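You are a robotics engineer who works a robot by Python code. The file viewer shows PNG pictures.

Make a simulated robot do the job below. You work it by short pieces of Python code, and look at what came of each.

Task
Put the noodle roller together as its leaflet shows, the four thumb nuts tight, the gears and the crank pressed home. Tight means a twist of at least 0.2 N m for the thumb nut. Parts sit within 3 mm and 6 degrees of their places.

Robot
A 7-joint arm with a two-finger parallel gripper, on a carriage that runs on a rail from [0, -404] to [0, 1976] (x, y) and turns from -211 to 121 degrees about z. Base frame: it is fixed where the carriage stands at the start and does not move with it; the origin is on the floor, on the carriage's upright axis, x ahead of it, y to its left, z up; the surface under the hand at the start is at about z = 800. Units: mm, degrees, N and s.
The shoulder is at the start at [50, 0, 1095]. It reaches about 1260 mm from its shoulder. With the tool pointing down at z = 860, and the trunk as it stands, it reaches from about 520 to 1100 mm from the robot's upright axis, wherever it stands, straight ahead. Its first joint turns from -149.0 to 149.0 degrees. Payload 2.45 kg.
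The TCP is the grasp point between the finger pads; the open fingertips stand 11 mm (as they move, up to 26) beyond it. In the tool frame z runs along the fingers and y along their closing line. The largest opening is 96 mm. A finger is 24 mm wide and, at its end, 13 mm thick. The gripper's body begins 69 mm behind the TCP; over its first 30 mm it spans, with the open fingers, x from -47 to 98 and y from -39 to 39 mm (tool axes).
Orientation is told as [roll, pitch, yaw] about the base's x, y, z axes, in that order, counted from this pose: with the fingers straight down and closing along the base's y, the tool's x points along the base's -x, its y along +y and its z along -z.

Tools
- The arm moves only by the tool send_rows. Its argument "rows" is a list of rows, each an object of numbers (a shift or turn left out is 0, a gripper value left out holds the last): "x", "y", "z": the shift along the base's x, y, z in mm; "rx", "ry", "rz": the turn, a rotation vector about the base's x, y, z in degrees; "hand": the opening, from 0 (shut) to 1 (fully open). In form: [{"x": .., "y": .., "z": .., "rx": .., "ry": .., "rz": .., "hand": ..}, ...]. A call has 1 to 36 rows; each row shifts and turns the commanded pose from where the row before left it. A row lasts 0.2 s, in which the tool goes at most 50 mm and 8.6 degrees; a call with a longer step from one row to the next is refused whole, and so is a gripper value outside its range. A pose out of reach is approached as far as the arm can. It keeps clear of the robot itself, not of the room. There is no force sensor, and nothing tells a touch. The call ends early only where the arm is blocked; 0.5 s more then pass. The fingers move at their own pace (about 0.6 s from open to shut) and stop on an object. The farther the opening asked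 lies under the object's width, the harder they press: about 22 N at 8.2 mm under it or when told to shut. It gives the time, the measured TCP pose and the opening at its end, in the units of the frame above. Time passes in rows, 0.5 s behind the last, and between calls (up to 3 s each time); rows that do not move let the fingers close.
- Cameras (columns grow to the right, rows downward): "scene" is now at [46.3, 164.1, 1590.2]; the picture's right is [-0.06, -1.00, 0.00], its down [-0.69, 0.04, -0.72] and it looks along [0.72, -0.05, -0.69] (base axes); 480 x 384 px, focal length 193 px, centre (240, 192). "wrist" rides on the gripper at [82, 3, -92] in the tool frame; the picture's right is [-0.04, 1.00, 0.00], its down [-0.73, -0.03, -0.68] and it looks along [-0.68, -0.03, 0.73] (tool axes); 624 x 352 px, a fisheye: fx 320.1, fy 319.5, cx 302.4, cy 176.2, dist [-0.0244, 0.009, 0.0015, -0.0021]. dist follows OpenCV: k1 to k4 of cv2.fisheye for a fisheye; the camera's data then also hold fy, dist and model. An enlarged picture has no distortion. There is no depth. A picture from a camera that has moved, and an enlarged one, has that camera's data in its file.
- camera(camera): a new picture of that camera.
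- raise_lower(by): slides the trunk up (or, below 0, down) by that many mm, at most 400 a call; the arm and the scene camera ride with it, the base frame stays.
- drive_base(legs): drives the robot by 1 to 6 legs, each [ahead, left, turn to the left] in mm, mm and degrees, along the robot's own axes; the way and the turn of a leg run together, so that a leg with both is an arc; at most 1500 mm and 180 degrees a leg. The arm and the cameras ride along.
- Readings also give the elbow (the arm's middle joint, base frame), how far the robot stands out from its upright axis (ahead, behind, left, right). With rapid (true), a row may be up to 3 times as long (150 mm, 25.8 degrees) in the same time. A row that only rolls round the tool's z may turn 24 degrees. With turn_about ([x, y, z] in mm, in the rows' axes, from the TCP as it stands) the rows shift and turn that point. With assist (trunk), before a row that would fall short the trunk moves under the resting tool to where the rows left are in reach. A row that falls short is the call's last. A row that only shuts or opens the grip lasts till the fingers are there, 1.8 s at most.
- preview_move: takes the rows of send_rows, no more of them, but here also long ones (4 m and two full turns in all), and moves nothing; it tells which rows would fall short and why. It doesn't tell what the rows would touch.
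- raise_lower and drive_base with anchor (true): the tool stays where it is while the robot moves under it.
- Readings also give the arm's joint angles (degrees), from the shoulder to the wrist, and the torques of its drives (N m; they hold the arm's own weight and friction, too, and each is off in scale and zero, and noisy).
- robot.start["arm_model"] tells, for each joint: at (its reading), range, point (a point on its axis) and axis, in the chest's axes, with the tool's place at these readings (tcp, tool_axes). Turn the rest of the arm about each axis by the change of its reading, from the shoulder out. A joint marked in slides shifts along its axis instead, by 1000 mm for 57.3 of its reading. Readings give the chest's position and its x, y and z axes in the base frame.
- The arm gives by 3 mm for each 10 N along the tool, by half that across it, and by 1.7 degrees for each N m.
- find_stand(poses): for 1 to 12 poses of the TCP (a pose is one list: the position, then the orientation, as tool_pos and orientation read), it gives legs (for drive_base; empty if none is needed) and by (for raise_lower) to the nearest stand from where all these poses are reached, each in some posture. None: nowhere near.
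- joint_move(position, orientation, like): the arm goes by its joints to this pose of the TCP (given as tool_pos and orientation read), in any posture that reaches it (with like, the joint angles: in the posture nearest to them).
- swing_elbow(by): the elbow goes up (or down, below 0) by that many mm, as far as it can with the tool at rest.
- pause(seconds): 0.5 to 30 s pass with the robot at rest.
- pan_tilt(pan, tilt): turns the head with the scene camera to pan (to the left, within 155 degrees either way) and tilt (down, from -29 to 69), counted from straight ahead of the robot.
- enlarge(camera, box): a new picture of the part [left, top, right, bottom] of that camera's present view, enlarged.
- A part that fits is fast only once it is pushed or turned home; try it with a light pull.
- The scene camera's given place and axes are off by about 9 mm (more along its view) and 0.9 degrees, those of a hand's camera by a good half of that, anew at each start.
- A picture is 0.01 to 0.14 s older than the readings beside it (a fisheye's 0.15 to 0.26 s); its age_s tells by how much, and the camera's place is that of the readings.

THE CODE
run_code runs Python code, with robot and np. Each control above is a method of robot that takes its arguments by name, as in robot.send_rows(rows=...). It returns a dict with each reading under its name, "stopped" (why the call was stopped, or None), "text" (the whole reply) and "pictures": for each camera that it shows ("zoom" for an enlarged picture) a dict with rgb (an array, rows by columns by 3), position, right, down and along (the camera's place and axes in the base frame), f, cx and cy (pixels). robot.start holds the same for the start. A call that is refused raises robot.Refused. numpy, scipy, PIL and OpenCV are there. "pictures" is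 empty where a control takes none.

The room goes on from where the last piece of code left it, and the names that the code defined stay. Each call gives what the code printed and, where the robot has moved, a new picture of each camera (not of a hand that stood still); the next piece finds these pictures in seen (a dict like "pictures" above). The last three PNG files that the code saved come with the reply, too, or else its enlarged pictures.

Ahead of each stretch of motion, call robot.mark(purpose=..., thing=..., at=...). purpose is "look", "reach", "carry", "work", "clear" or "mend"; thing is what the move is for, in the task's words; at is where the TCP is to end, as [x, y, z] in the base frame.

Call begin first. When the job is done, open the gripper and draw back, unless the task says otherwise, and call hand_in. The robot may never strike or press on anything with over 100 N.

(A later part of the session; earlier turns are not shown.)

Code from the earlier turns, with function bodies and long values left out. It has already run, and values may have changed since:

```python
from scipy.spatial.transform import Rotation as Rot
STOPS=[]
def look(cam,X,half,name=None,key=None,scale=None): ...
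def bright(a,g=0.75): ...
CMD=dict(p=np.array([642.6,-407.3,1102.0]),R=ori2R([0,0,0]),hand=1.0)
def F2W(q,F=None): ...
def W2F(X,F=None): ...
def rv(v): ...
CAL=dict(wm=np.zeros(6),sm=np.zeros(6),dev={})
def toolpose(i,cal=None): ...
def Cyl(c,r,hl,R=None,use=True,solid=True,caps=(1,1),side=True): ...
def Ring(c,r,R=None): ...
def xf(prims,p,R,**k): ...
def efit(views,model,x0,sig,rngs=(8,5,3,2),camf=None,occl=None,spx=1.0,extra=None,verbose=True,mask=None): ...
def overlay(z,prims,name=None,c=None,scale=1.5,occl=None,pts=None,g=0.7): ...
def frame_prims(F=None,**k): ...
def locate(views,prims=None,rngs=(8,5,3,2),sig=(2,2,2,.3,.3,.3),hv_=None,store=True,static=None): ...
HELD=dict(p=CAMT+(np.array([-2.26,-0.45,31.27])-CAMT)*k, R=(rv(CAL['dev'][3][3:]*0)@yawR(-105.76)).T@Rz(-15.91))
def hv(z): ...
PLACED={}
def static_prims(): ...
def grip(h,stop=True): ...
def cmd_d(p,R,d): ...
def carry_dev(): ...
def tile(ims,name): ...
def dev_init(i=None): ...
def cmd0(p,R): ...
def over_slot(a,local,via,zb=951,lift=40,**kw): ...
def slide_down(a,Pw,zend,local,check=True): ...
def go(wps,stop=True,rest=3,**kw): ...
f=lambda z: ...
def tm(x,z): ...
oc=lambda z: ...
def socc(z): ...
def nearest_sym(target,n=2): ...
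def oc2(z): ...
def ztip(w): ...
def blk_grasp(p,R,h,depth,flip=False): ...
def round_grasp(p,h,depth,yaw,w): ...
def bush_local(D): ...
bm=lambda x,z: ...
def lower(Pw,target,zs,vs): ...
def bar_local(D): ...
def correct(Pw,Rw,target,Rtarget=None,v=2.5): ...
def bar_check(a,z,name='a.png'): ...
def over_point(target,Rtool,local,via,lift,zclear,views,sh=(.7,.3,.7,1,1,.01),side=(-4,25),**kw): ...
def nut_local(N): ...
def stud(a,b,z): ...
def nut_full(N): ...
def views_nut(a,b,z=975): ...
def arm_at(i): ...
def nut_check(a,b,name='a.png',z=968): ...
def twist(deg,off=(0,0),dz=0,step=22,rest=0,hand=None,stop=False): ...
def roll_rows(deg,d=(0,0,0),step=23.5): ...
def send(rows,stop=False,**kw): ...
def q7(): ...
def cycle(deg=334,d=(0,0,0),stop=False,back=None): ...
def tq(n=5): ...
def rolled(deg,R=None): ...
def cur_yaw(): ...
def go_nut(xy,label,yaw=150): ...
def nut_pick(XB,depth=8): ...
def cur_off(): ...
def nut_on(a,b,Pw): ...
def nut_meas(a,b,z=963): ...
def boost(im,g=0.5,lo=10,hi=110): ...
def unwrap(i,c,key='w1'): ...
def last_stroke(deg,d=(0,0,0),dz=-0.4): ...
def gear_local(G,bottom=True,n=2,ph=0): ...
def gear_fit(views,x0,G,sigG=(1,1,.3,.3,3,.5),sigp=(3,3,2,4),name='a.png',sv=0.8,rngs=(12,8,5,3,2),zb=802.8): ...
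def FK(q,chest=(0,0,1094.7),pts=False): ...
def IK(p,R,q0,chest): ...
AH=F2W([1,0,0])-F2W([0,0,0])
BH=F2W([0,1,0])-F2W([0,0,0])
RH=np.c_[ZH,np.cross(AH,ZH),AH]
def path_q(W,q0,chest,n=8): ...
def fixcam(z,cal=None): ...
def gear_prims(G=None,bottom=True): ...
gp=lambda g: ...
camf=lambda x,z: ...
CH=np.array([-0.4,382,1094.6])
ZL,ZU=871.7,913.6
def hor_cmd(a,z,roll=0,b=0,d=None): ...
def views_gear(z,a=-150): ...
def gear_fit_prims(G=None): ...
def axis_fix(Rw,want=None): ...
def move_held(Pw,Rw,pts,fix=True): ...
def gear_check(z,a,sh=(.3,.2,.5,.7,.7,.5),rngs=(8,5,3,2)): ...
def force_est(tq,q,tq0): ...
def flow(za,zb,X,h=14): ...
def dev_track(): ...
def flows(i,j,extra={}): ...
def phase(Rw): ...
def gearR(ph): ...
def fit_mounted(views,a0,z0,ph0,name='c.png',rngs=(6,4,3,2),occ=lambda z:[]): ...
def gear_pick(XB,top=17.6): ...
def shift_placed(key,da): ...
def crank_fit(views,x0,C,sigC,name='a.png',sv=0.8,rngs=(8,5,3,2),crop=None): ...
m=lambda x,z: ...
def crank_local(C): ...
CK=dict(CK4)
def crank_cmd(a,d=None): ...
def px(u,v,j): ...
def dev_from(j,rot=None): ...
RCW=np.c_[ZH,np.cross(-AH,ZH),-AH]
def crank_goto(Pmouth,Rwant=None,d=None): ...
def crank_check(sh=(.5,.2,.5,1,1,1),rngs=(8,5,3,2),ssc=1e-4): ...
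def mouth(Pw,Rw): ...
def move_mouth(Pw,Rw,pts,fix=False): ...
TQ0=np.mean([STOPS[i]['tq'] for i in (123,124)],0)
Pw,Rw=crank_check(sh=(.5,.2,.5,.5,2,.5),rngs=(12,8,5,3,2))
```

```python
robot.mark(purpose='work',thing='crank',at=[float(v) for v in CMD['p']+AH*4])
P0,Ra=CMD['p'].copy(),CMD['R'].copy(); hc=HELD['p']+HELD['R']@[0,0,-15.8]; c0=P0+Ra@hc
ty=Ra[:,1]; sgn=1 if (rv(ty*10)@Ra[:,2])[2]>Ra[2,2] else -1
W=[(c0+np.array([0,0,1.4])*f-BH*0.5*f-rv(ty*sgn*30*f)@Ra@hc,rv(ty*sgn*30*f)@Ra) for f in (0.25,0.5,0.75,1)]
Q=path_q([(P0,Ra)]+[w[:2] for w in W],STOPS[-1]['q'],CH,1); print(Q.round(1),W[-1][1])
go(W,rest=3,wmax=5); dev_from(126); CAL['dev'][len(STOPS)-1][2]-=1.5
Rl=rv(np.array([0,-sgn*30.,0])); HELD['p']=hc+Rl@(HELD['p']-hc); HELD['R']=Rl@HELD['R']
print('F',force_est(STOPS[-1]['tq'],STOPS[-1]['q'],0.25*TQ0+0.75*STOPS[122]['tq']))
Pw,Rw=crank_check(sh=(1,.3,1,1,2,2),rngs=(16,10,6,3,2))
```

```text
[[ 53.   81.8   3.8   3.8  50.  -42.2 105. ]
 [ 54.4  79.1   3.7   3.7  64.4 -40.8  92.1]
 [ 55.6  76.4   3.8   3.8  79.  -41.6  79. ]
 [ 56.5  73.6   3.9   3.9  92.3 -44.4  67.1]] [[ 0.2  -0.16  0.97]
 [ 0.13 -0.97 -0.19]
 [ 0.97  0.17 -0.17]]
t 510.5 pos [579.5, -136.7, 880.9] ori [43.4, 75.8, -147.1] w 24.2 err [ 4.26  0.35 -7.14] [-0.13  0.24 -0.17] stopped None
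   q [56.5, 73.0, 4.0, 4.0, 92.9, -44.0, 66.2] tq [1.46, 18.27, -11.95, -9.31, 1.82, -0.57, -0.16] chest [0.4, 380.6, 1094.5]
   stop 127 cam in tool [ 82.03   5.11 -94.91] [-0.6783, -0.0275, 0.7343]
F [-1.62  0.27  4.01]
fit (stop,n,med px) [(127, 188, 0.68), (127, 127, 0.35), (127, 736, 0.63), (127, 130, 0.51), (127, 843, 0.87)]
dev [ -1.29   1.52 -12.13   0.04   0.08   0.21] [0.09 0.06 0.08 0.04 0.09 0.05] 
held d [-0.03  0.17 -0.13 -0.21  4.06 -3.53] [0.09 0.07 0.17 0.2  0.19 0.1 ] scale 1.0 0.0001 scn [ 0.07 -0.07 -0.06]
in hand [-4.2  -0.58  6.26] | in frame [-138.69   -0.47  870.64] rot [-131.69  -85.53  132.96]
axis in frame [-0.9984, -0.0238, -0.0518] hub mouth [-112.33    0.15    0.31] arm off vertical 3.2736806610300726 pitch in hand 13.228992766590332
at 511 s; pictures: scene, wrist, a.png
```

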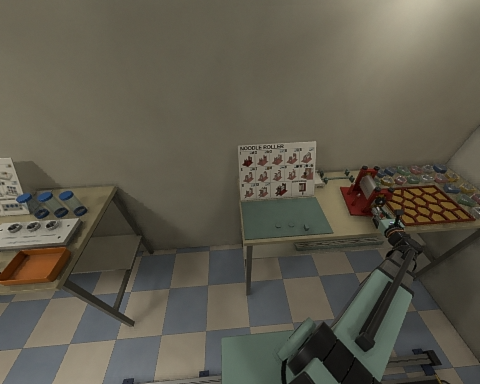

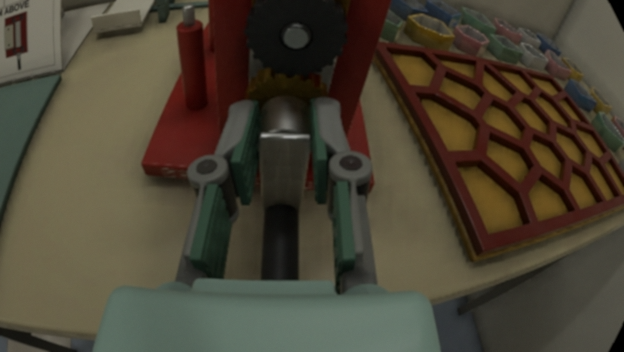

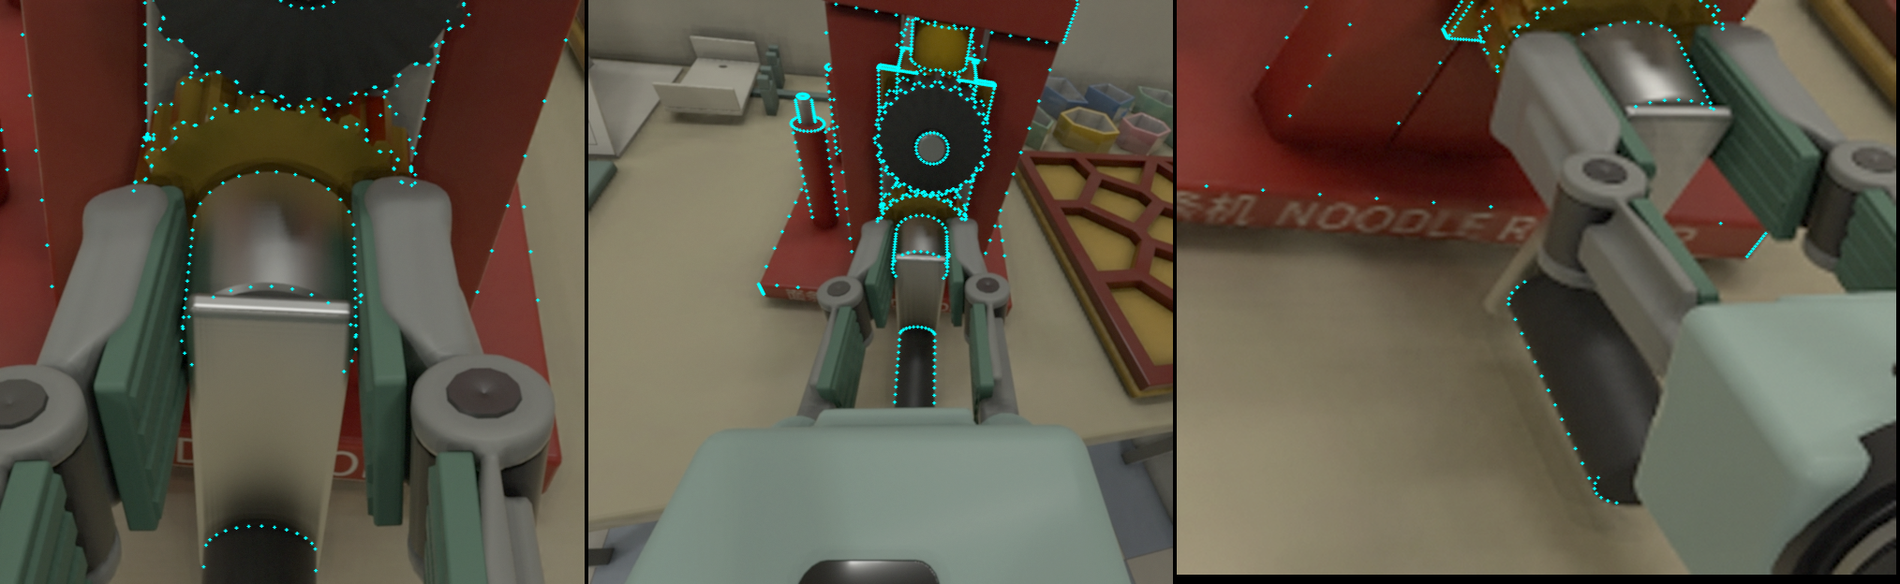

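```python
Rd=RCW@Rw.T; print(np.degrees(Rot.from_matrix(Rd).as_rotvec()))
hc=HELD['p']+HELD['R']@[0,0,-15.8]; P0,Ra=CMD['p'].copy(),CMD['R'].copy(); c0=P0+Ra@hc; R=Rd@Ra; p=c0-R@hc
TQ0=STOPS[127]['tq'].copy()
go([(p+AH*1.5+[0,0,0.4],R,None,1.2),(p+AH*13+[0,0,0.4],R,None,2)],wmax=2.5); dev_track(); print('F',force_est(STOPS[-1]['tq'],STOPS[-1]['q'],TQ0))
HELD['p']=HELD['p']-[0,0,0.7]
PL_=dict(PLACED); shift_placed('gearL',2.9); shift_placed('roll1',2.9)
Pw,Rw=crank_check(sh=(1,.3,1.5,1,2,2),rngs=(16,10,6,3,2))
```

```text
[ 3.8   2.36 -1.28]
t 513.2 pos [582.5, -138.0, 883.8] ori [25.3, 75.2, -165.8] w 24.2 err [-5.81  1.29 -5.74] [-0.02  0.24 -0.04] stopped None
   q [55.7, 74.4, 4.0, 4.0, 87.1, -42.1, 75.0] tq [-6.79, 23.87, 2.29, 3.88, 2.77, -0.62, -0.11] chest [-0.4, 381.0, 1095.9]
   stop 128 cam in tool [ 81.51   3.53 -92.26] [-0.6797, -0.0254, 0.7331]
F [20.39 -1.2   2.45]
fit (stop,n,med px) [(128, 186, 0.73), (128, 127, 0.4), (128, 714, 0.65), (128, 187, 0.77), (128, 835, 0.86)]
dev [ -9.98   3.46 -11.08  -0.05   0.22   0.3 ] [0.08 0.06 0.07 0.04 0.08 0.05] 
held d [-0.13  0.29  0.39  0.55  0.15  0.24] [0.1  0.07 0.19 0.2  0.2  0.1 ] scale 1.0 0.0001 scn [ 0.01 -0.01 -0.05]
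in hand [-4.33 -0.29  5.95] | in frame [-134.95   -0.07  872.88] rot [ 79.38 -89.76 -78.8 ]
axis in frame [-0.9999, -0.01, 0.0008] hub mouth [-108.55    0.2     1.16] arm off vertical -0.23277448630935893 pitch in hand 13.377384364202891
at 513 s; pictures: scene, wrist, a.png
```

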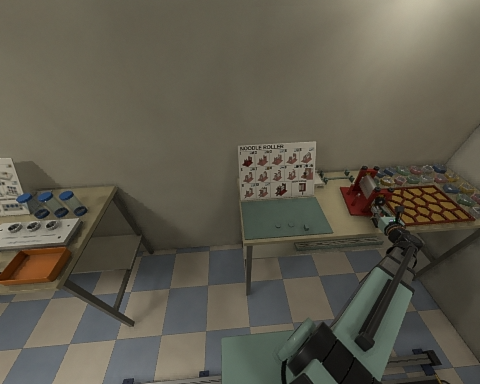

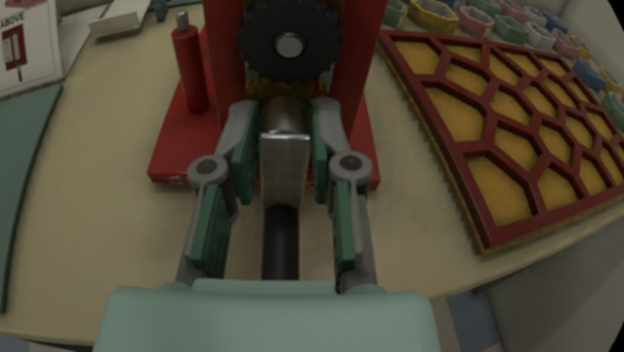

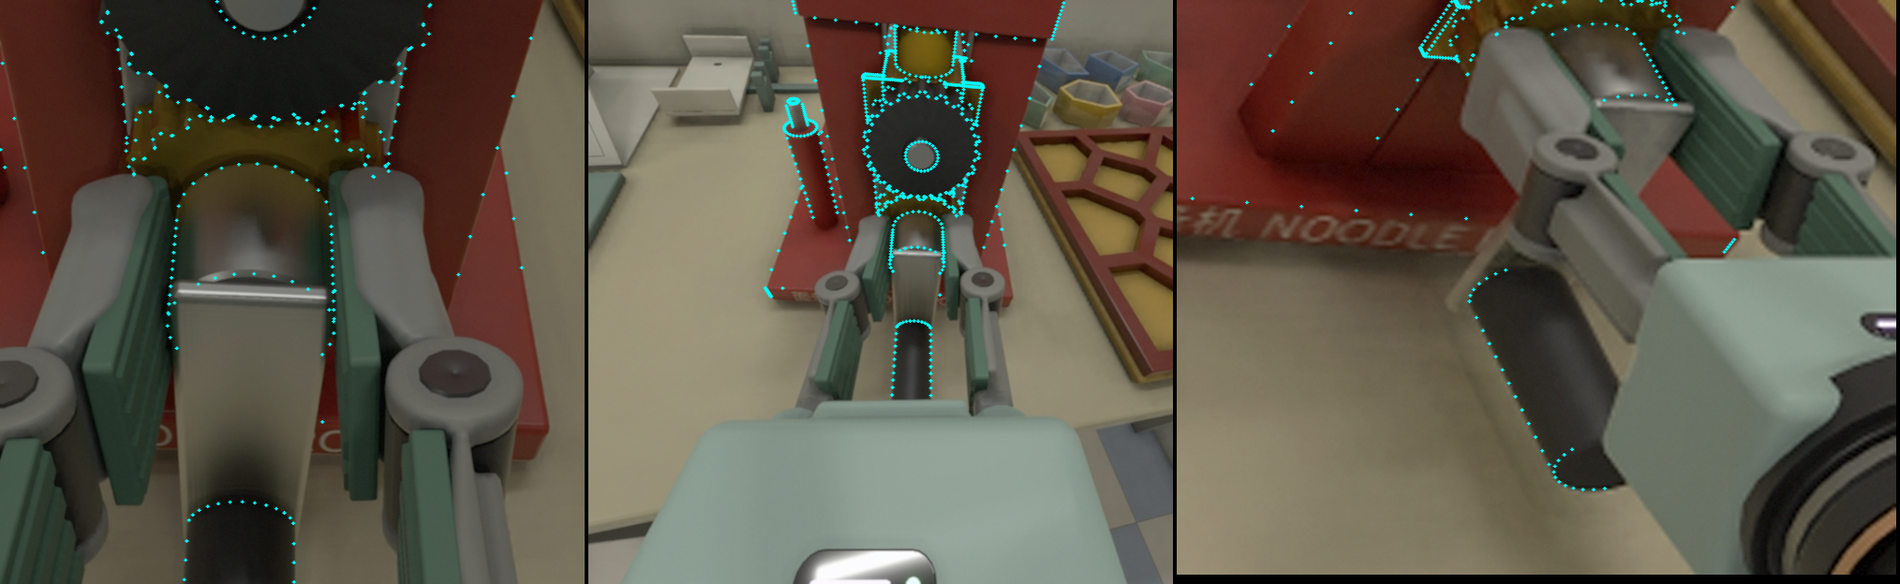

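```python
go([(CMD['p']-AH*15.5,CMD['R'],None,3)]); dev_track(); print('F',force_est(STOPS[-1]['tq'],STOPS[-1]['q'],TQ0))
shift_placed('gearL',-3.2); shift_placed('roll1',-3.2)
Pw,Rw=crank_check(sh=(1,.3,1.5,1,2,2),rngs=(16,10,6,3,2))
tile([bright(STOPS[i]['pics']['w1']['rgb'],0.6) for i in (127,128,129)],'b.png')
```

```text
t 515.5 pos [575.3, -135.4, 883.7] ori [25.7, 75.6, -165.5] w 24.2 err [ 2.23  1.06 -5.84] [-0.02 -0.17 -0.13] stopped None
   q [56.3, 74.1, 3.8, 3.8, 88.0, -42.8, 74.1] tq [1.04, 19.11, -12.25, -9.61, 1.56, -0.41, -0.09] chest [0.3, 380.8, 1094.5]
   stop 129 cam in tool [ 80.38   2.18 -91.51] [-0.679, -0.0274, 0.7336]
F [-0.35 -0.29 -0.57]
fit (stop,n,med px) [(129, 209, 0.9), (129, 137, 0.54), (129, 748, 0.59), (129, 169, 0.93), (129, 864, 0.85)]
dev [ -1.32   1.89 -11.63   0.08   0.1    0.57] [0.08 0.06 0.07 0.04 0.07 0.05] 
held d [-0.59 -0.2   0.41 -0.2   0.95 -0.  ] [0.11 0.07 0.18 0.21 0.25 0.11] scale 1.0 0.0001 scn [ 0.07 -0.08 -0.06]
in hand [-4.92 -0.49  6.37] | in frame [-141.38    0.13  871.65] rot [ 162.02  -88.92 -161.25]
axis in frame [-0.9998, -0.0133, -0.0179] hub mouth [-114.98    0.48    0.42] arm off vertical -0.34580840651076955 pitch in hand 14.326393695213739
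at 516 s; pictures: scene, wrist, a.png, b.png
```

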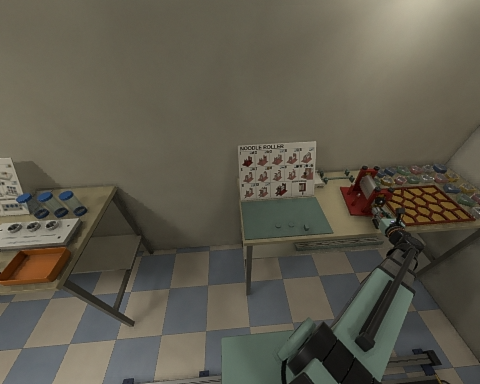

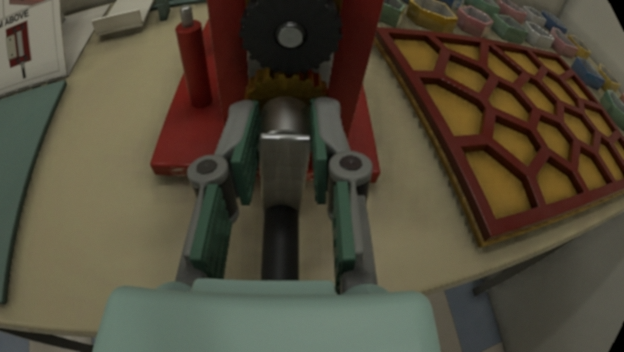

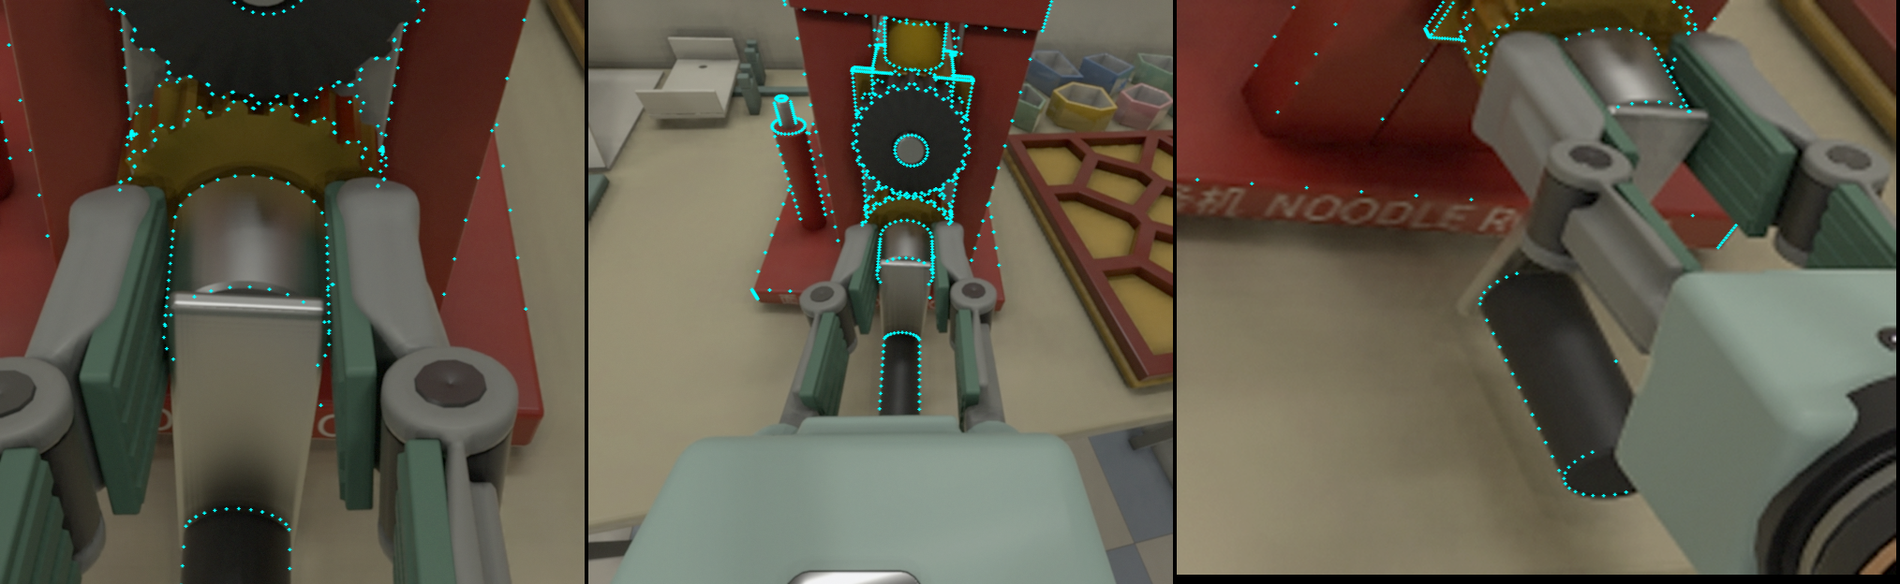

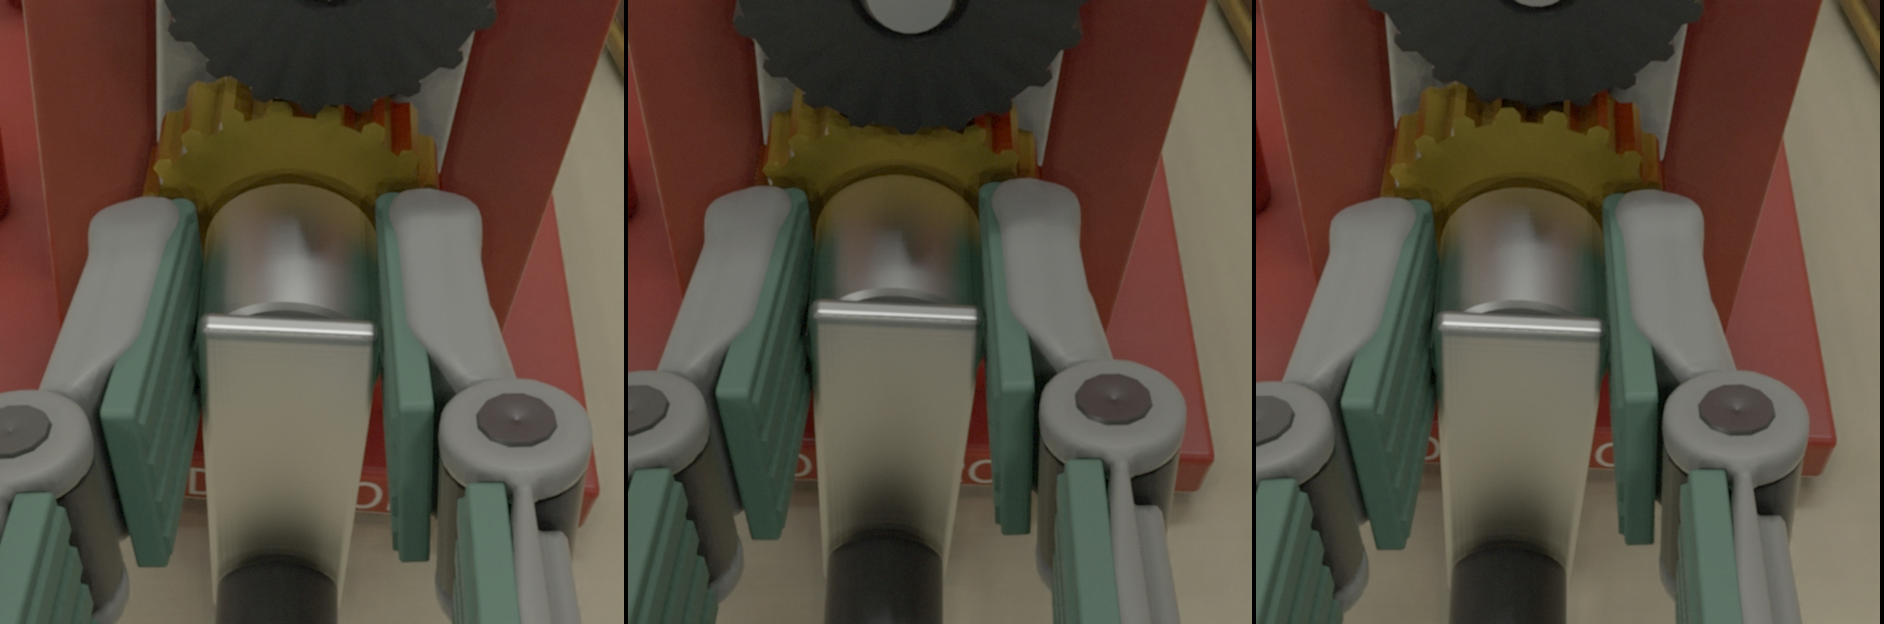

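```python
res={}
for i,a0 in ((127,-109.),(128,-106.7),(129,-110.)):
    pt,Rt=toolpose(i); vs_=[STOPS[i]['pics']['w1'],STOPS[i]['pics']['s2']]
    occ=lambda z:hv(z)+[dict(q,use=False) for q in PLACED['gearU']+xf(crank_local(CK),pt+Rt@HELD['p'],Rt@HELD['R'])]
    best=[]
    for ph in (2,8,14):
        m=lambda x,z: xf(gear_prims(),F2W([x[0],x[1],ZL+x[2]]),gearR(x[3]))
        x,sd=efit(vs_[:1],m,np.array([a0,0,-0.2,ph]),(3,.3,.1,4),rngs=(14,8,5,3,2),occl=occ); best.append(x); print(i,x,sd)
    res[i]=best
```

```text
fit (stop,n,med px) [(127, 50, 0.88)]
127 [-109.62   -0.22   -0.21    2.69] [0.17 0.09 0.1  0.3 ]
fit (stop,n,med px) [(127, 67, 0.55)]
127 [-108.22    0.11   -0.17   10.64] [0.13 0.04 0.09 0.14]
fit (stop,n,med px) [(127, 66, 0.53)]
127 [-108.21    0.12   -0.17   10.65] [0.14 0.04 0.09 0.14]
fit (stop,n,med px) [(128, 42, 0.88)]
128 [-106.38    0.34   -0.2    -1.12] [0.14 0.09 0.1  0.29]
fit (stop,n,med px) [(128, 47, 0.74)]
128 [-106.45    0.45   -0.2     4.87] [0.14 0.07 0.1  0.22]
fit (stop,n,med px) [(128, 43, 0.88)]
128 [-106.21    0.09   -0.2    13.43] [0.13 0.07 0.1  0.27]
fit (stop,n,med px) [(129, 54, 0.69)]
129 [-111.03    0.04   -0.2     1.1 ] [0.14 0.07 0.1  0.23]
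fit (stop,n,med px) [(129, 71, 0.53)]
129 [-109.9     0.49   -0.14    8.06] [0.12 0.05 0.09 0.17]
fit (stop,n,med px) [(129, 71, 0.54)]
129 [-109.89    0.49   -0.14    8.08] [0.12 0.05 0.09 0.17]
at 516 s; pictures: none, as the robot has not moved
```

```python
def both_gears(i,keys=('w2','w1'),a0=(-109.5,-109.3),ph=(7.5,1.9),held=None):
    pt,Rt=toolpose(i); vs_=[STOPS[i]['pics'][k] for k in keys]
    occ=lambda z:hv(z)+([dict(q,use=False) for q in held] if held else [])
    m=lambda x,z: xf(gear_prims(),F2W([x[0],x[4],ZL-0.2]),gearR(x[1]))+xf(gear_prims(),F2W([x[2],x[5],ZU]),gearR(x[3]))
    x,sd=efit(vs_,m,np.array([a0[0],ph[0],a0[1],ph[1],0.2,0.2]),(2,3,2,3,.5,.5),rngs=(8,5,3,2),occl=occ,verbose=False); print(i,'lower a,ph',x[:2],sd[:2],'upper a,ph',x[2:4],sd[2:4],'sum',x[1]+x[3]); return x
both_gears(116,a0=(-109.6,-110.6),ph=(5.2,4)); both_gears(117,a0=(-109.6,-106.6),ph=(6.5,1.7)); both_gears(118,a0=(-109.6,-110),ph=(6.5,1.7))
for i,a_,p_ in ((122,-109.6,7.5),(123,-109.6,7.5),(124,-109.6,7.5),(125,-109.6,7.5),(126,-109.3,7.5),(127,-108.2,10.6),(128,-106.4,7.5),(129,-109.9,8)):
    pt,Rt=toolpose(i); both_gears(i,keys=('w2',) if i<126 else ('w2','w1'),a0=(a_,-109.3),ph=(p_,1.0),held=[Cyl(pt+Rt@[0,0,20],13,13,Rt)])
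```

```text
116 lower a,ph [-109.98    6.99] [0.04 0.13] upper a,ph [-111.09    3.62] [0.05 0.11] sum 10.613572241488383
117 lower a,ph [-110.11    7.78] [0.04 0.13] upper a,ph [-106.68    1.69] [0.05 0.11] sum 9.477234759076802
118 lower a,ph [-109.72    8.07] [0.04 0.14] upper a,ph [-110.52    1.37] [0.05 0.12] sum 9.437803851069884
122 lower a,ph [-109.37    7.9 ] [0.17 0.34] upper a,ph [-109.45    1.46] [0.15 0.19] sum 9.355551673953775
123 lower a,ph [-109.68    7.78] [0.07 0.33] upper a,ph [-109.4     1.85] [0.06 0.22] sum 9.626777104997807
124 lower a,ph [-109.6     7.91] [0.08 0.35] upper a,ph [-109.3     1.87] [0.06 0.22] sum 9.776101548099982
125 lower a,ph [-109.73    7.76] [0.08 0.41] upper a,ph [-109.39    2.01] [0.05 0.23] sum 9.77067306803945
126 lower a,ph [-109.32    8.32] [0.04 0.29] upper a,ph [-109.26    1.62] [0.03 0.13] sum 9.945693569212203
127 lower a,ph [-108.18   10.6 ] [0.05 0.14] upper a,ph [-109.26    1.6 ] [0.05 0.11] sum 12.200306178237893
128 lower a,ph [-105.84    7.57] [0.08 0.31] upper a,ph [-109.11    1.8 ] [0.04 0.11] sum 9.367307121957232
129 lower a,ph [-109.82    8.09] [0.05 0.16] upper a,ph [-109.1     1.85] [0.05 0.11] sum 9.944853563401681
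at 516 s; pictures: none, as the robot has not moved
```

```python
d=CAL['dev'][129].copy(); d[2]-=0.7; d[0]-=0.8; d[1]+=0.15
pgB,RgB=cmd_d(F2W([-109.9-16.8,0.2,ZL])-RH@[0,-0.45,0],RH,d)
print(pgB,CMD['p'])
robot.mark(purpose='reach',thing='brass gear',at=[float(v) for v in pgB])
grip(54/96,stop=False)
P0,Ra=CMD['p'].copy(),CMD['R'].copy()
go([(P0+(pgB-P0)*0.35+[0,0,0],RgB,None,6),(pgB,RgB,None,6)],wmax=6,rest=3); dev_from(129,d[3:]); CAL['dev'][len(STOPS)-1][2]-=0.7
def frame_views(): return [look('wrist',F2W([-112,0,ZL+15]),50,None,'w1'),look('wrist',F2W([-95,5,905]),95,None,'w2'),look('scene',F2W([-130,0,ZL-5]),70,None,'s1'),look('scene',F2W([-90,10,895]),100,None,'s2')]
def crank_at(am,roll=0): return xf(crank_local(CK),F2W([am-CK['H'],0.2,ZL]),rv(AH*roll)@RCW)
V=frame_views(); i=len(STOPS)-1
locate(V[:2],prims=static_prims(),rngs=(12,8,5,3,2),sig=(2,2,2,.4,.4,.4),hv_=lambda z:hv(z)+[dict(q,use=False) for q in crank_at(-115)])
pt,Rt=toolpose(i); print('TCP',W2F(pt)-[0,0,ZL],'finger mid',W2F(pt+Rt@[0,-0.45,20])-[0,0,ZL])
tile([overlay(v,static_prims()+crank_at(-115),occl=hv(v),scale=1 if v['cam']=='wrist' else 1.6) for v in (V[0],V[2])],'a.png')
```

```text
[ 593.2  -140.7   884.03] [ 573.07 -136.46  889.54]
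t 516.3 pos [576.2, -134.1, 884.2] ori [25.7, 75.6, -165.5] w 54.3 err [ 3.13  2.36 -5.34] [-0.02 -0.17 -0.13] stopped None
   q [56.2, 74.1, 3.8, 3.8, 87.9, -42.7, 74.2] tq [1.02, 16.15, -8.92, -6.25, 1.09, -0.18, -0.18] chest [0.1, 381.0, 1094.5]
t 518.4 pos [595.2, -139.6, 878.2] ori [176.8, 90.0, -14.3] w 54.3 err [ 2.    1.1  -5.83] [ 0.08  0.1  -0.03] stopped None
   q [55.5, 69.6, 4.7, 4.7, 109.8, -47.8, 61.9] tq [1.43, 17.54, -12.29, -8.86, 1.09, -0.63, 0.13] chest [0.1, 381.0, 1094.5]
   stop 130 cam in tool [ 82.1    2.7  -93.22] [-0.678, -0.0274, 0.7346]
fit (stop,n,med px) [(130, 440, 0.76), (130, 823, 0.72)]
dev 130 [ -1.15   1.68 -12.03  -0.27  -0.65   0.91] +- [0.08 0.04 0.04 0.04 0.04 0.04] read [ 2.    1.1  -5.83]
TCP [-125.68   -0.43    0.3 ] finger mid [-105.68    0.13    0.58]
at 518 s; pictures: scene, wrist, a.png
```

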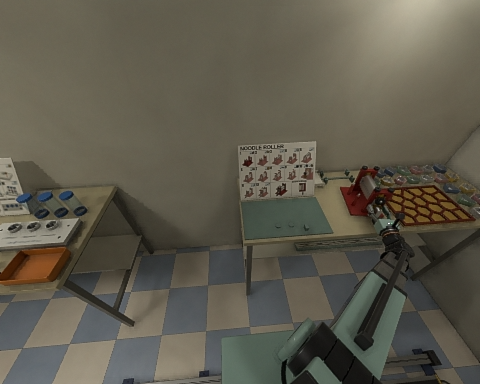

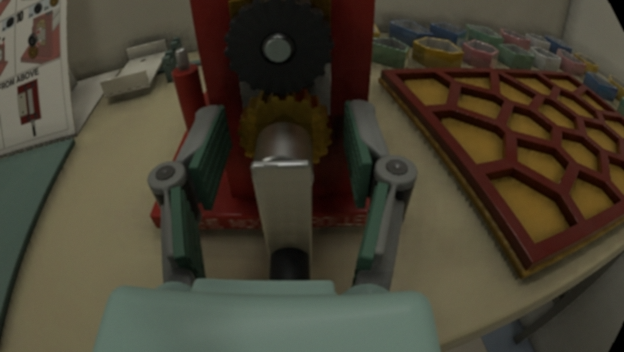

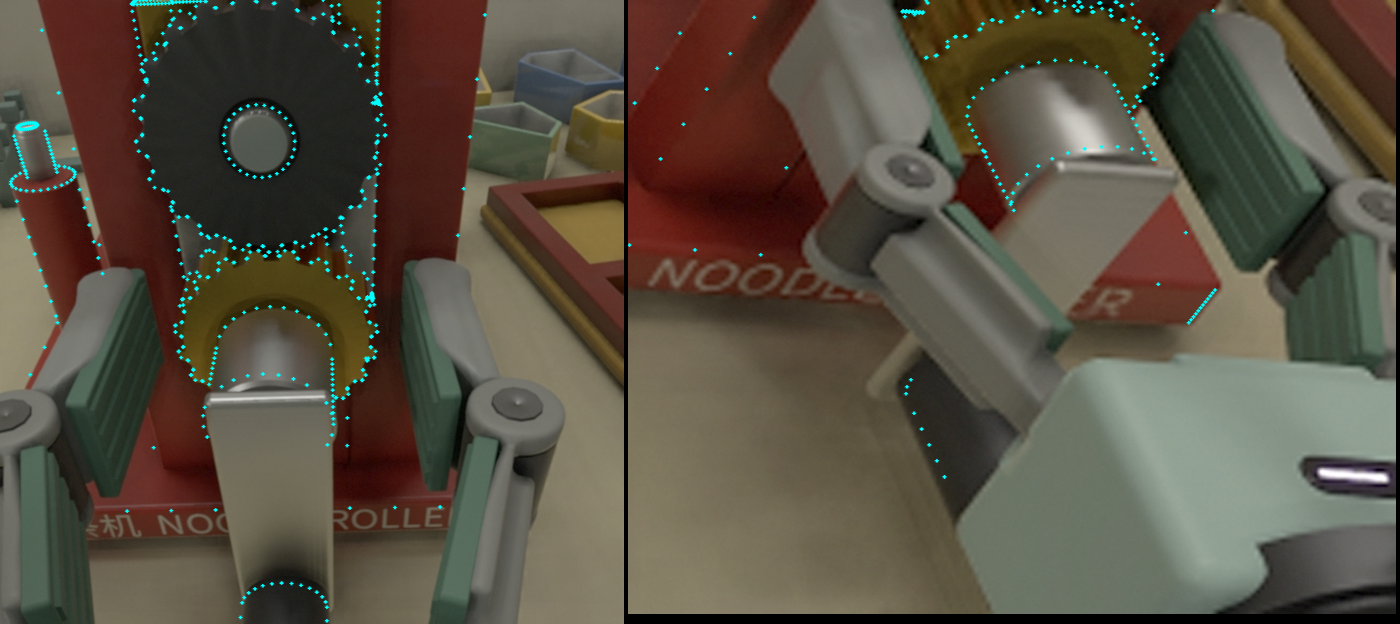

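```python
robot.mark(purpose='work',thing='brass gear',at=[float(v) for v in CMD['p']-AH*5.5])
TQ0=STOPS[130]['tq'].copy()
grip(28/96,stop=False)
go([(CMD['p']-AH*5.5,CMD['R'],None,2)]); dev_track(); i=len(STOPS)-1; print('F',force_est(STOPS[i]['tq'],STOPS[i]['q'],TQ0))
V=frame_views()
locate(V[:2],prims=[q for k_,v in PLACED.items() if k_ not in('gearL','roll1') for q in v]+frame_prims(),rngs=(12,8,5,3,2),sig=(2,2,2,.4,.4,.4),hv_=lambda z:hv(z)+[dict(q,use=False) for q in crank_at(-115)+PLACED['gearL']])
print('TCP',W2F(toolpose(i)[0])-[0,0,ZL])
both_gears(130,a0=(-109.9,-109.3),ph=(8,1.9),held=crank_at(-115)); both_gears(i,a0=(-110.5,-109.3),ph=(8,1.9),held=crank_at(-115))
tile([bright(STOPS[j]['pics']['w1']['rgb'],0.6) for j in (130,i)],'a.png')
```

```text
t 519.2 pos [595.2, -139.6, 878.2] ori [175.5, 89.9, -15.5] w 40.1 err [ 2.    1.1  -5.83] [ 0.05 -0.    0.07] stopped None
   q [55.5, 69.6, 4.7, 4.7, 109.8, -47.9, 61.9] tq [1.32, 17.39, -11.37, -9.78, 1.06, -0.57, -0.13] chest [0.1, 381.0, 1094.5]
t 520.9 pos [590.1, -139.2, 880.4] ori [175.1, 89.9, -15.9] w 40.1 err [ 2.31  0.5  -3.63] [ 0.05 -0.    0.07] stopped None
   q [55.9, 69.5, 4.6, 4.6, 109.6, -48.2, 61.9] tq [2.0, 16.62, -12.84, -9.89, 1.24, -0.43, 0.02] chest [0.2, 381.1, 1094.5]
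   stop 131 cam in tool [ 78.76   3.26 -92.04] [-0.678, -0.0283, 0.7346]
F [-1.62 -0.71 -0.19]
fit (stop,n,med px) [(131, 396, 0.87), (131, 720, 0.74)]
dev 131 [ -0.53   1.38 -11.82  -0.25  -0.47   0.72] +- [0.11 0.06 0.04 0.04 0.04 0.04] read [ 2.31  0.5  -3.63]
TCP [-130.51   -0.61    0.51]
130 lower a,ph [-109.75    8.25] [0.06 0.13] upper a,ph [-109.14    1.94] [0.07 0.09] sum 10.196193640101937
131 lower a,ph [-113.99    7.72] [0.06 0.14] upper a,ph [-108.57    1.79] [0.08 0.09] sum 9.511964230400556
at 521 s; pictures: scene, wrist, a.png
```

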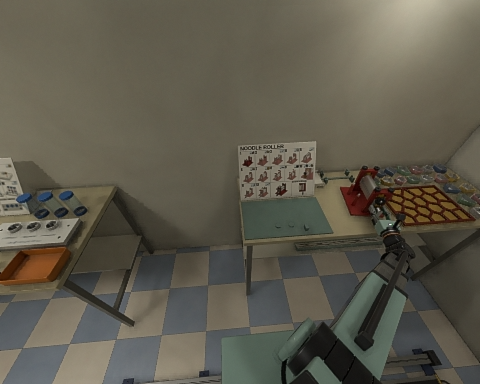

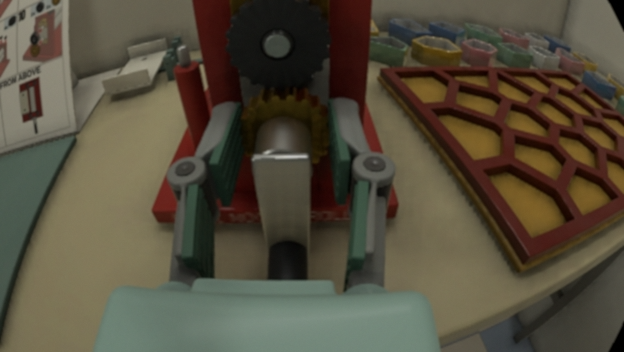

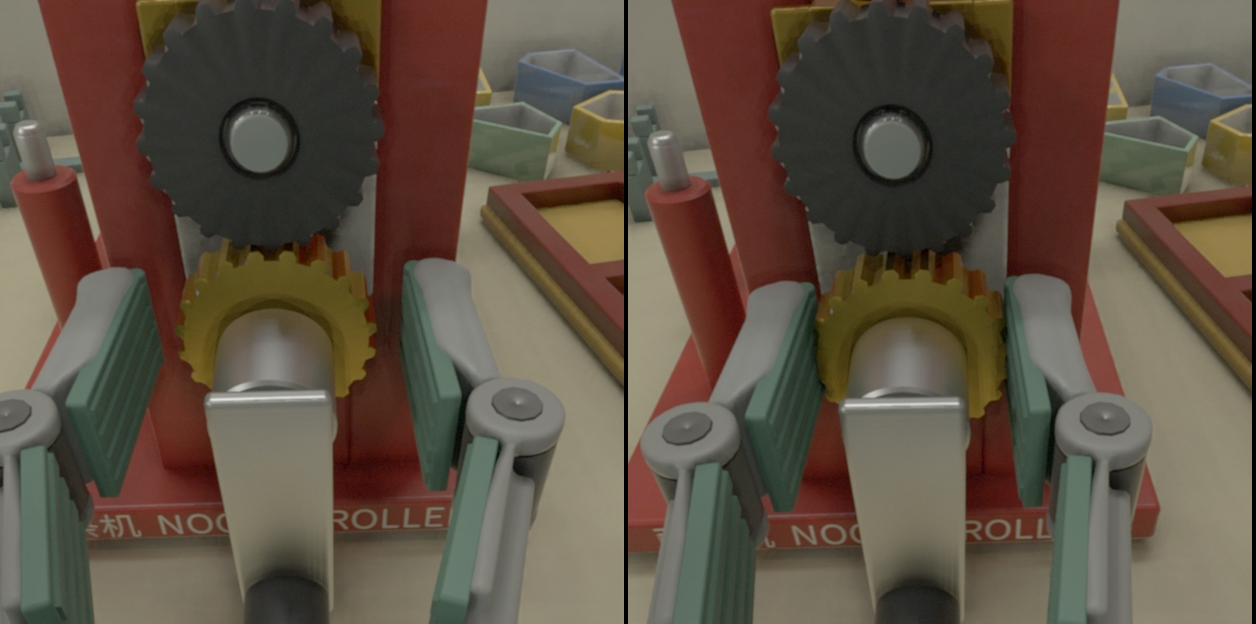

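```python
PLACED['gearL']=xf(gear_prims(),F2W([-114,0.2,ZL-0.2]),gearR(7.8))
d=CAL['dev'][131].copy(); d[0]-=1.3
pgU,RgU=cmd_d(F2W([-109.0-16.8,0.3,ZU])-RH@[0,-0.45,0],RH,d); RgU=CMD['R']
robot.mark(purpose='reach',thing='black gear',at=[float(v) for v in pgU])
grip(54/96,stop=False)
go([(pgU-AH*4+[0,0,-1.0],RgU,None,18),(pgU+[0,0,-1.0],RgU,None,4)]); dev_from(131); i=len(STOPS)-1
def upper_views(): return [look('wrist',F2W([-110,0,ZU-10]),45,None,'w1'),look('wrist',F2W([-95,5,905]),95,None,'w2'),look('scene',F2W([-112,0,ZU-10]),50,None,'s1'),look('scene',F2W([-90,10,895]),100,None,'s2')]
def loc_frame(V,am=-115.2):
    i=V[0]['stop']; fixed=[q for k_,v in PLACED.items() if k_ not in('gearL','roll1','gearU','roll2') for q in v]+frame_prims()
    occ=[dict(q,use=False) for q in (crank_at(am) if am else [])+PLACED['gearL']+PLACED['gearU']+PLACED['roll1']+PLACED['roll2']]
    locate(V[:2],prims=fixed,rngs=(12,8,5,3,2),sig=(2,2,2,.4,.4,.4),hv_=lambda z:hv(z)+occ)
    pt,Rt=toolpose(i); print('   finger mid',W2F(pt+Rt@[0,-0.45,20])-[20,0,0])
def upper_state(i,a0,ph=1.9,pro=2.0,name=None):
    vs_=[STOPS[i]['pics']['w1']]
    m=lambda x,z: xf(gear_prims(),F2W([x[0],x[1],ZU+x[2]]),gearR(x[3]))+[Ring(F2W([x[0]-x[4],x[5],ZU+x[2]]),5.0,RH)]
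    x,sd=efit(vs_,m,np.array([a0,0.2,0,ph,pro,0.2]),(3,.6,.3,3,2,.6),rngs=(10,6,4,3,2),occl=hv,verbose=False); print('   upper gear a,b,dz,ph,protrusion',x[:5],sd[:5])
    if name: tile([overlay(v,m(x,v),occl=hv(v),scale=1) for v in vs_],name)
    return x
V=upper_views(); loc_frame(V); xs=upper_state(i,-109.1,name='a.png')
```

```text
t 521.5 pos [589.9, -139.4, 880.3] ori [176.0, 90.0, -15.0] w 53.5 err [ 2.11  0.3  -3.73] [0.08 0.1  0.07] stopped None
   q [55.9, 69.5, 4.6, 4.6, 109.6, -48.2, 61.9] tq [1.07, 17.11, -12.34, -8.73, 1.02, -0.61, -0.13] chest [0.1, 381.0, 1094.5]
t 523.4 pos [594.5, -138.6, 918.7] ori [175.7, 89.9, -15.3] w 53.2 err [ 0.7   1.51 -5.72] [ 0.05 -0.    0.07] stopped None
   q [55.5, 73.1, 4.3, 4.3, 106.7, -46.7, 66.4] tq [0.75, 17.96, -10.49, -7.68, 1.06, -0.72, 0.13] chest [0.1, 381.0, 1094.5]
   stop 132 cam in tool [ 81.66   2.97 -90.56] [-0.6793, -0.0268, 0.7334]
fit (stop,n,med px) [(132, 219, 0.67), (132, 804, 0.56)]
dev 132 [ -3.17   3.93 -11.08  -0.36  -0.15  -0.19] +- [0.11 0.03 0.06 0.05 0.03 0.03] read [ 0.7   1.51 -5.72]
   finger mid [-127.58    2.29  913.44]
   upper gear a,b,dz,ph,protrusion [-109.94    0.98    0.52    1.75    2.  ] [0.14 0.03 0.1  0.1  2.  ]
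at 523 s; pictures: scene, wrist, a.png
```

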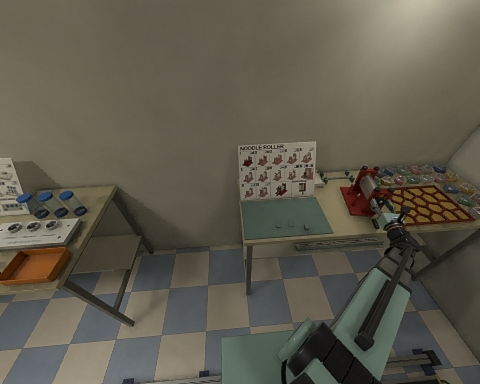

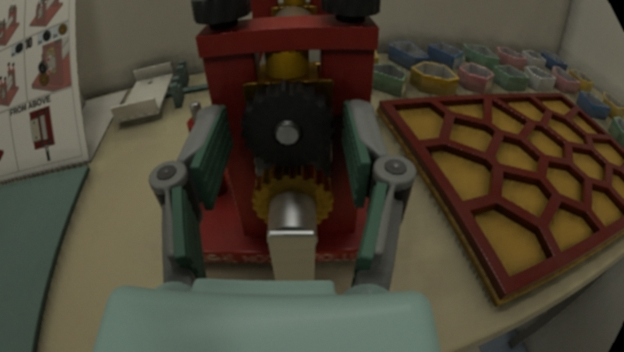

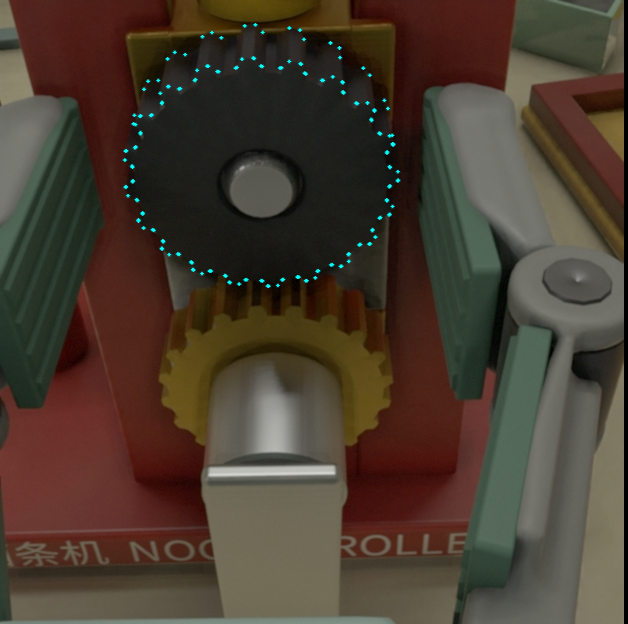

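```python
def upper_state(i,a0,ph=1.9,pro=2.0,name=None):
    vs_=[STOPS[i]['pics']['w1']]
    m=lambda x,z: xf(gear_prims(),F2W([x[0],x[1],ZU+x[2]]),gearR(x[3]))+[Ring(F2W([x[0]-x[4],x[5],ZU+x[2]]),4.95,gearR(0))]
    oc=lambda z:hv(z)
    m2=lambda x,z:[q if q['t']!='cyl' else dict(q,solid=q['solid'] and x[4]>0.3) for q in m(x,z)]
    x,sd=efit(vs_,m,np.array([a0,0.5,0,ph,pro,0.5]),(3,.8,.3,3,2,.8),rngs=(12,8,4,3,2),occl=oc,verbose=False); print('   upper gear a,b,dz,ph,protrusion',x[:5],sd[:5])
    if name: tile([overlay(v,m(x,v),occl=hv(v),scale=1) for v in vs_],name)
    return x
for j,a_ in ((117,-106.6),(118,-110.5),(132,-109.5)): upper_state(j,a_,name='b.png')
robot.mark(purpose='work',thing='black gear',at=[float(v) for v in CMD['p']-AH*5])
go([(CMD['p']-BH*1.3+AH*1.5,CMD['R'],None,2)],stop=False)
r=grip(28/96); dev_from(132); TQ0=np.mean([STOPS[j]['tq'] for j in (132,133)],0); V=upper_views(); loc_frame(V); xs=upper_state(133,-109.3)
for k in range(5):
    go([(CMD['p']-AH*1.5,CMD['R'],None,1.5)]); dev_track(); i=len(STOPS)-1; print('F',force_est(STOPS[i]['tq'],STOPS[i]['q'],TQ0))
    V=upper_views(); loc_frame(V); xs=upper_state(i,xs[0]-0.5,xs[3],max(xs[4],0.8),name='a.png')
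    if xs[4]<0.9 or xs[0]<-111.8: break
```

```text
upper gear a,b,dz,ph,protrusion [-107.1     0.18    0.38    1.5     2.26] [0.15 0.04 0.11 0.11 0.09]
   upper gear a,b,dz,ph,protrusion [-110.92    0.87    0.43    1.35    2.2 ] [0.15 0.04 0.11 0.11 0.09]
   upper gear a,b,dz,ph,protrusion [-109.9     0.99    0.48    1.75    2.23] [0.14 0.03 0.1  0.1  0.1 ]
t 524.0 pos [596.0, -141.3, 918.1] ori [176.7, 89.9, -14.3] w 53.2 err [ 0.96  0.36 -6.32] [ 0.05 -0.    0.07] stopped None
   q [55.5, 73.2, 4.3, 4.3, 106.7, -46.7, 66.5] tq [1.31, 16.98, -9.65, -8.49, 1.01, -0.75, -0.01] chest [0.1, 381.0, 1094.5]
t 525.0 pos [595.9, -141.3, 918.2] ori [175.9, 89.9, -15.0] w 39.7 err [ 0.86  0.36 -6.22] [ 0.05 -0.    0.17] stopped None
   q [55.5, 73.2, 4.3, 4.3, 106.7, -46.7, 66.5] tq [0.95, 17.7, -8.81, -7.56, 0.96, -0.63, -0.06] chest [0.1, 381.0, 1094.5]
   stop 133
fit (stop,n,med px) [(133, 232, 0.7), (133, 823, 0.61)]
dev 133 [ -3.68   3.45 -11.1   -0.25  -0.19  -0.17] +- [0.11 0.04 0.06 0.05 0.03 0.03] read [ 0.86  0.36 -6.22]
   finger mid [-126.5     0.43  913.43]
   upper gear a,b,dz,ph,protrusion [-109.71    0.33    0.46    1.68    2.17] [0.15 0.04 0.11 0.11 0.09]
t 525.9 pos [595.8, -141.3, 918.2] ori [174.9, 89.8, -16.1] w 39.7 err [ 2.23  0.08 -6.22] [ 0.02 -0.1   0.07] stopped None
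   q [55.5, 73.2, 4.3, 4.3, 106.6, -46.8, 66.5] tq [2.21, 16.03, -11.51, -9.83, 1.07, -0.56, 0.09] chest [0.2, 381.0, 1094.5]
   stop 134 cam in tool [ 82.02   2.35 -92.37] [-0.6808, -0.0279, 0.7319]
F [-3.48 -0.24 -0.64]
fit (stop,n,med px) [(134, 236, 0.74), (134, 823, 0.62)]
dev 134 [ -2.27   3.14 -11.09  -0.23  -0.18  -0.11] +- [0.1  0.04 0.06 0.05 0.03 0.03] read [ 2.23  0.08 -6.22]
   finger mid [-126.55    0.41  913.44]
   upper gear a,b,dz,ph,protrusion [-109.75    0.34    0.44    1.74    2.16] [0.17 0.04 0.12 0.12 0.09]
t 526.8 pos [596.3, -141.6, 918.7] ori [170.5, 89.9, -20.6] w 39.7 err [ 4.21 -0.49 -5.72] [ 0.04  0.   -0.03] stopped None
   q [55.6, 73.2, 4.3, 4.3, 106.6, -46.9, 66.5] tq [2.11, 15.76, -11.88, -9.11, 1.06, -0.51, 0.02] chest [0.2, 381.0, 1094.5]
   stop 135 cam in tool [ 81.96   3.99 -95.38] [-0.6784, -0.0282, 0.7343]
F [-3.35 -0.34 -0.89]
fit (stop,n,med px) [(135, 232, 0.82), (135, 820, 0.59)]
dev 135 [ -2.12   2.92 -11.03  -0.21  -0.14  -0.12] +- [0.1  0.04 0.06 0.05 0.03 0.03] read [ 4.21 -0.49 -5.72]
   finger mid [-127.86    0.21  913.49]
   upper gear a,b,dz,ph,protrusion [-111.22    0.14    0.62    1.55    2.19] [0.16 0.04 0.11 0.11 0.1 ]
t 527.7 pos [596.3, -141.6, 918.7] ori [167.2, 89.9, -23.9] w 39.7 err [ 5.68 -0.76 -5.72] [ 0.04  0.   -0.03] stopped None
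   q [55.6, 73.2, 4.3, 4.3, 106.6, -46.9, 66.5] tq [2.5, 16.12, -12.16, -10.62, 1.08, -0.3, -0.16] chest [0.4, 381.0, 1094.5]
   stop 136 cam in tool [ 81.86   4.   -95.38] [-0.6781, -0.0283, 0.7344]
F [-4.68 -1.01 -0.91]
fit (stop,n,med px) [(136, 240, 0.81), (136, 823, 0.59)]
dev 136 [ -0.6    2.69 -11.09  -0.22  -0.16  -0.15] +- [0.11 0.04 0.06 0.05 0.03 0.03] read [ 5.68 -0.76 -5.72]
   finger mid [-127.83    0.25  913.43]
   upper gear a,b,dz,ph,protrusion [-111.24    0.15    0.56    1.46    2.17] [0.15 0.03 0.11 0.11 0.09]
t 528.6 pos [591.3, -138.5, 919.8] ori [176.1, 89.8, -14.8] w 39.7 err [ 2.16  2.06 -4.62] [ 0.03 -0.1   0.17] stopped None
   q [55.9, 73.1, 4.2, 4.2, 106.5, -47.1, 66.5] tq [0.77, 16.06, -10.22, -7.73, 1.16, -0.44, -0.24] chest [0.1, 381.0, 1094.5]
   stop 137 cam in tool [ 80.23   5.31 -93.82] [-0.6796, -0.0251, 0.7331]
F [-0.86 -0.59 -0.67]
fit (stop,n,med px) [(137, 218, 0.61), (137, 793, 0.55)]
dev 137 [ -2.82   3.09 -11.24   0.08  -0.2   -0.17] +- [0.1  0.04 0.06 0.05 0.03 0.03] read [ 2.16  2.06 -4.62]
   finger mid [-131.59    0.24  913.27]
   upper gear a,b,dz,ph,protrusion [-114.94    0.17    0.44    1.23    1.83] [0.15 0.03 0.1  0.1  0.11]
at 529 s; pictures: scene, wrist, b.png, a.png
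```

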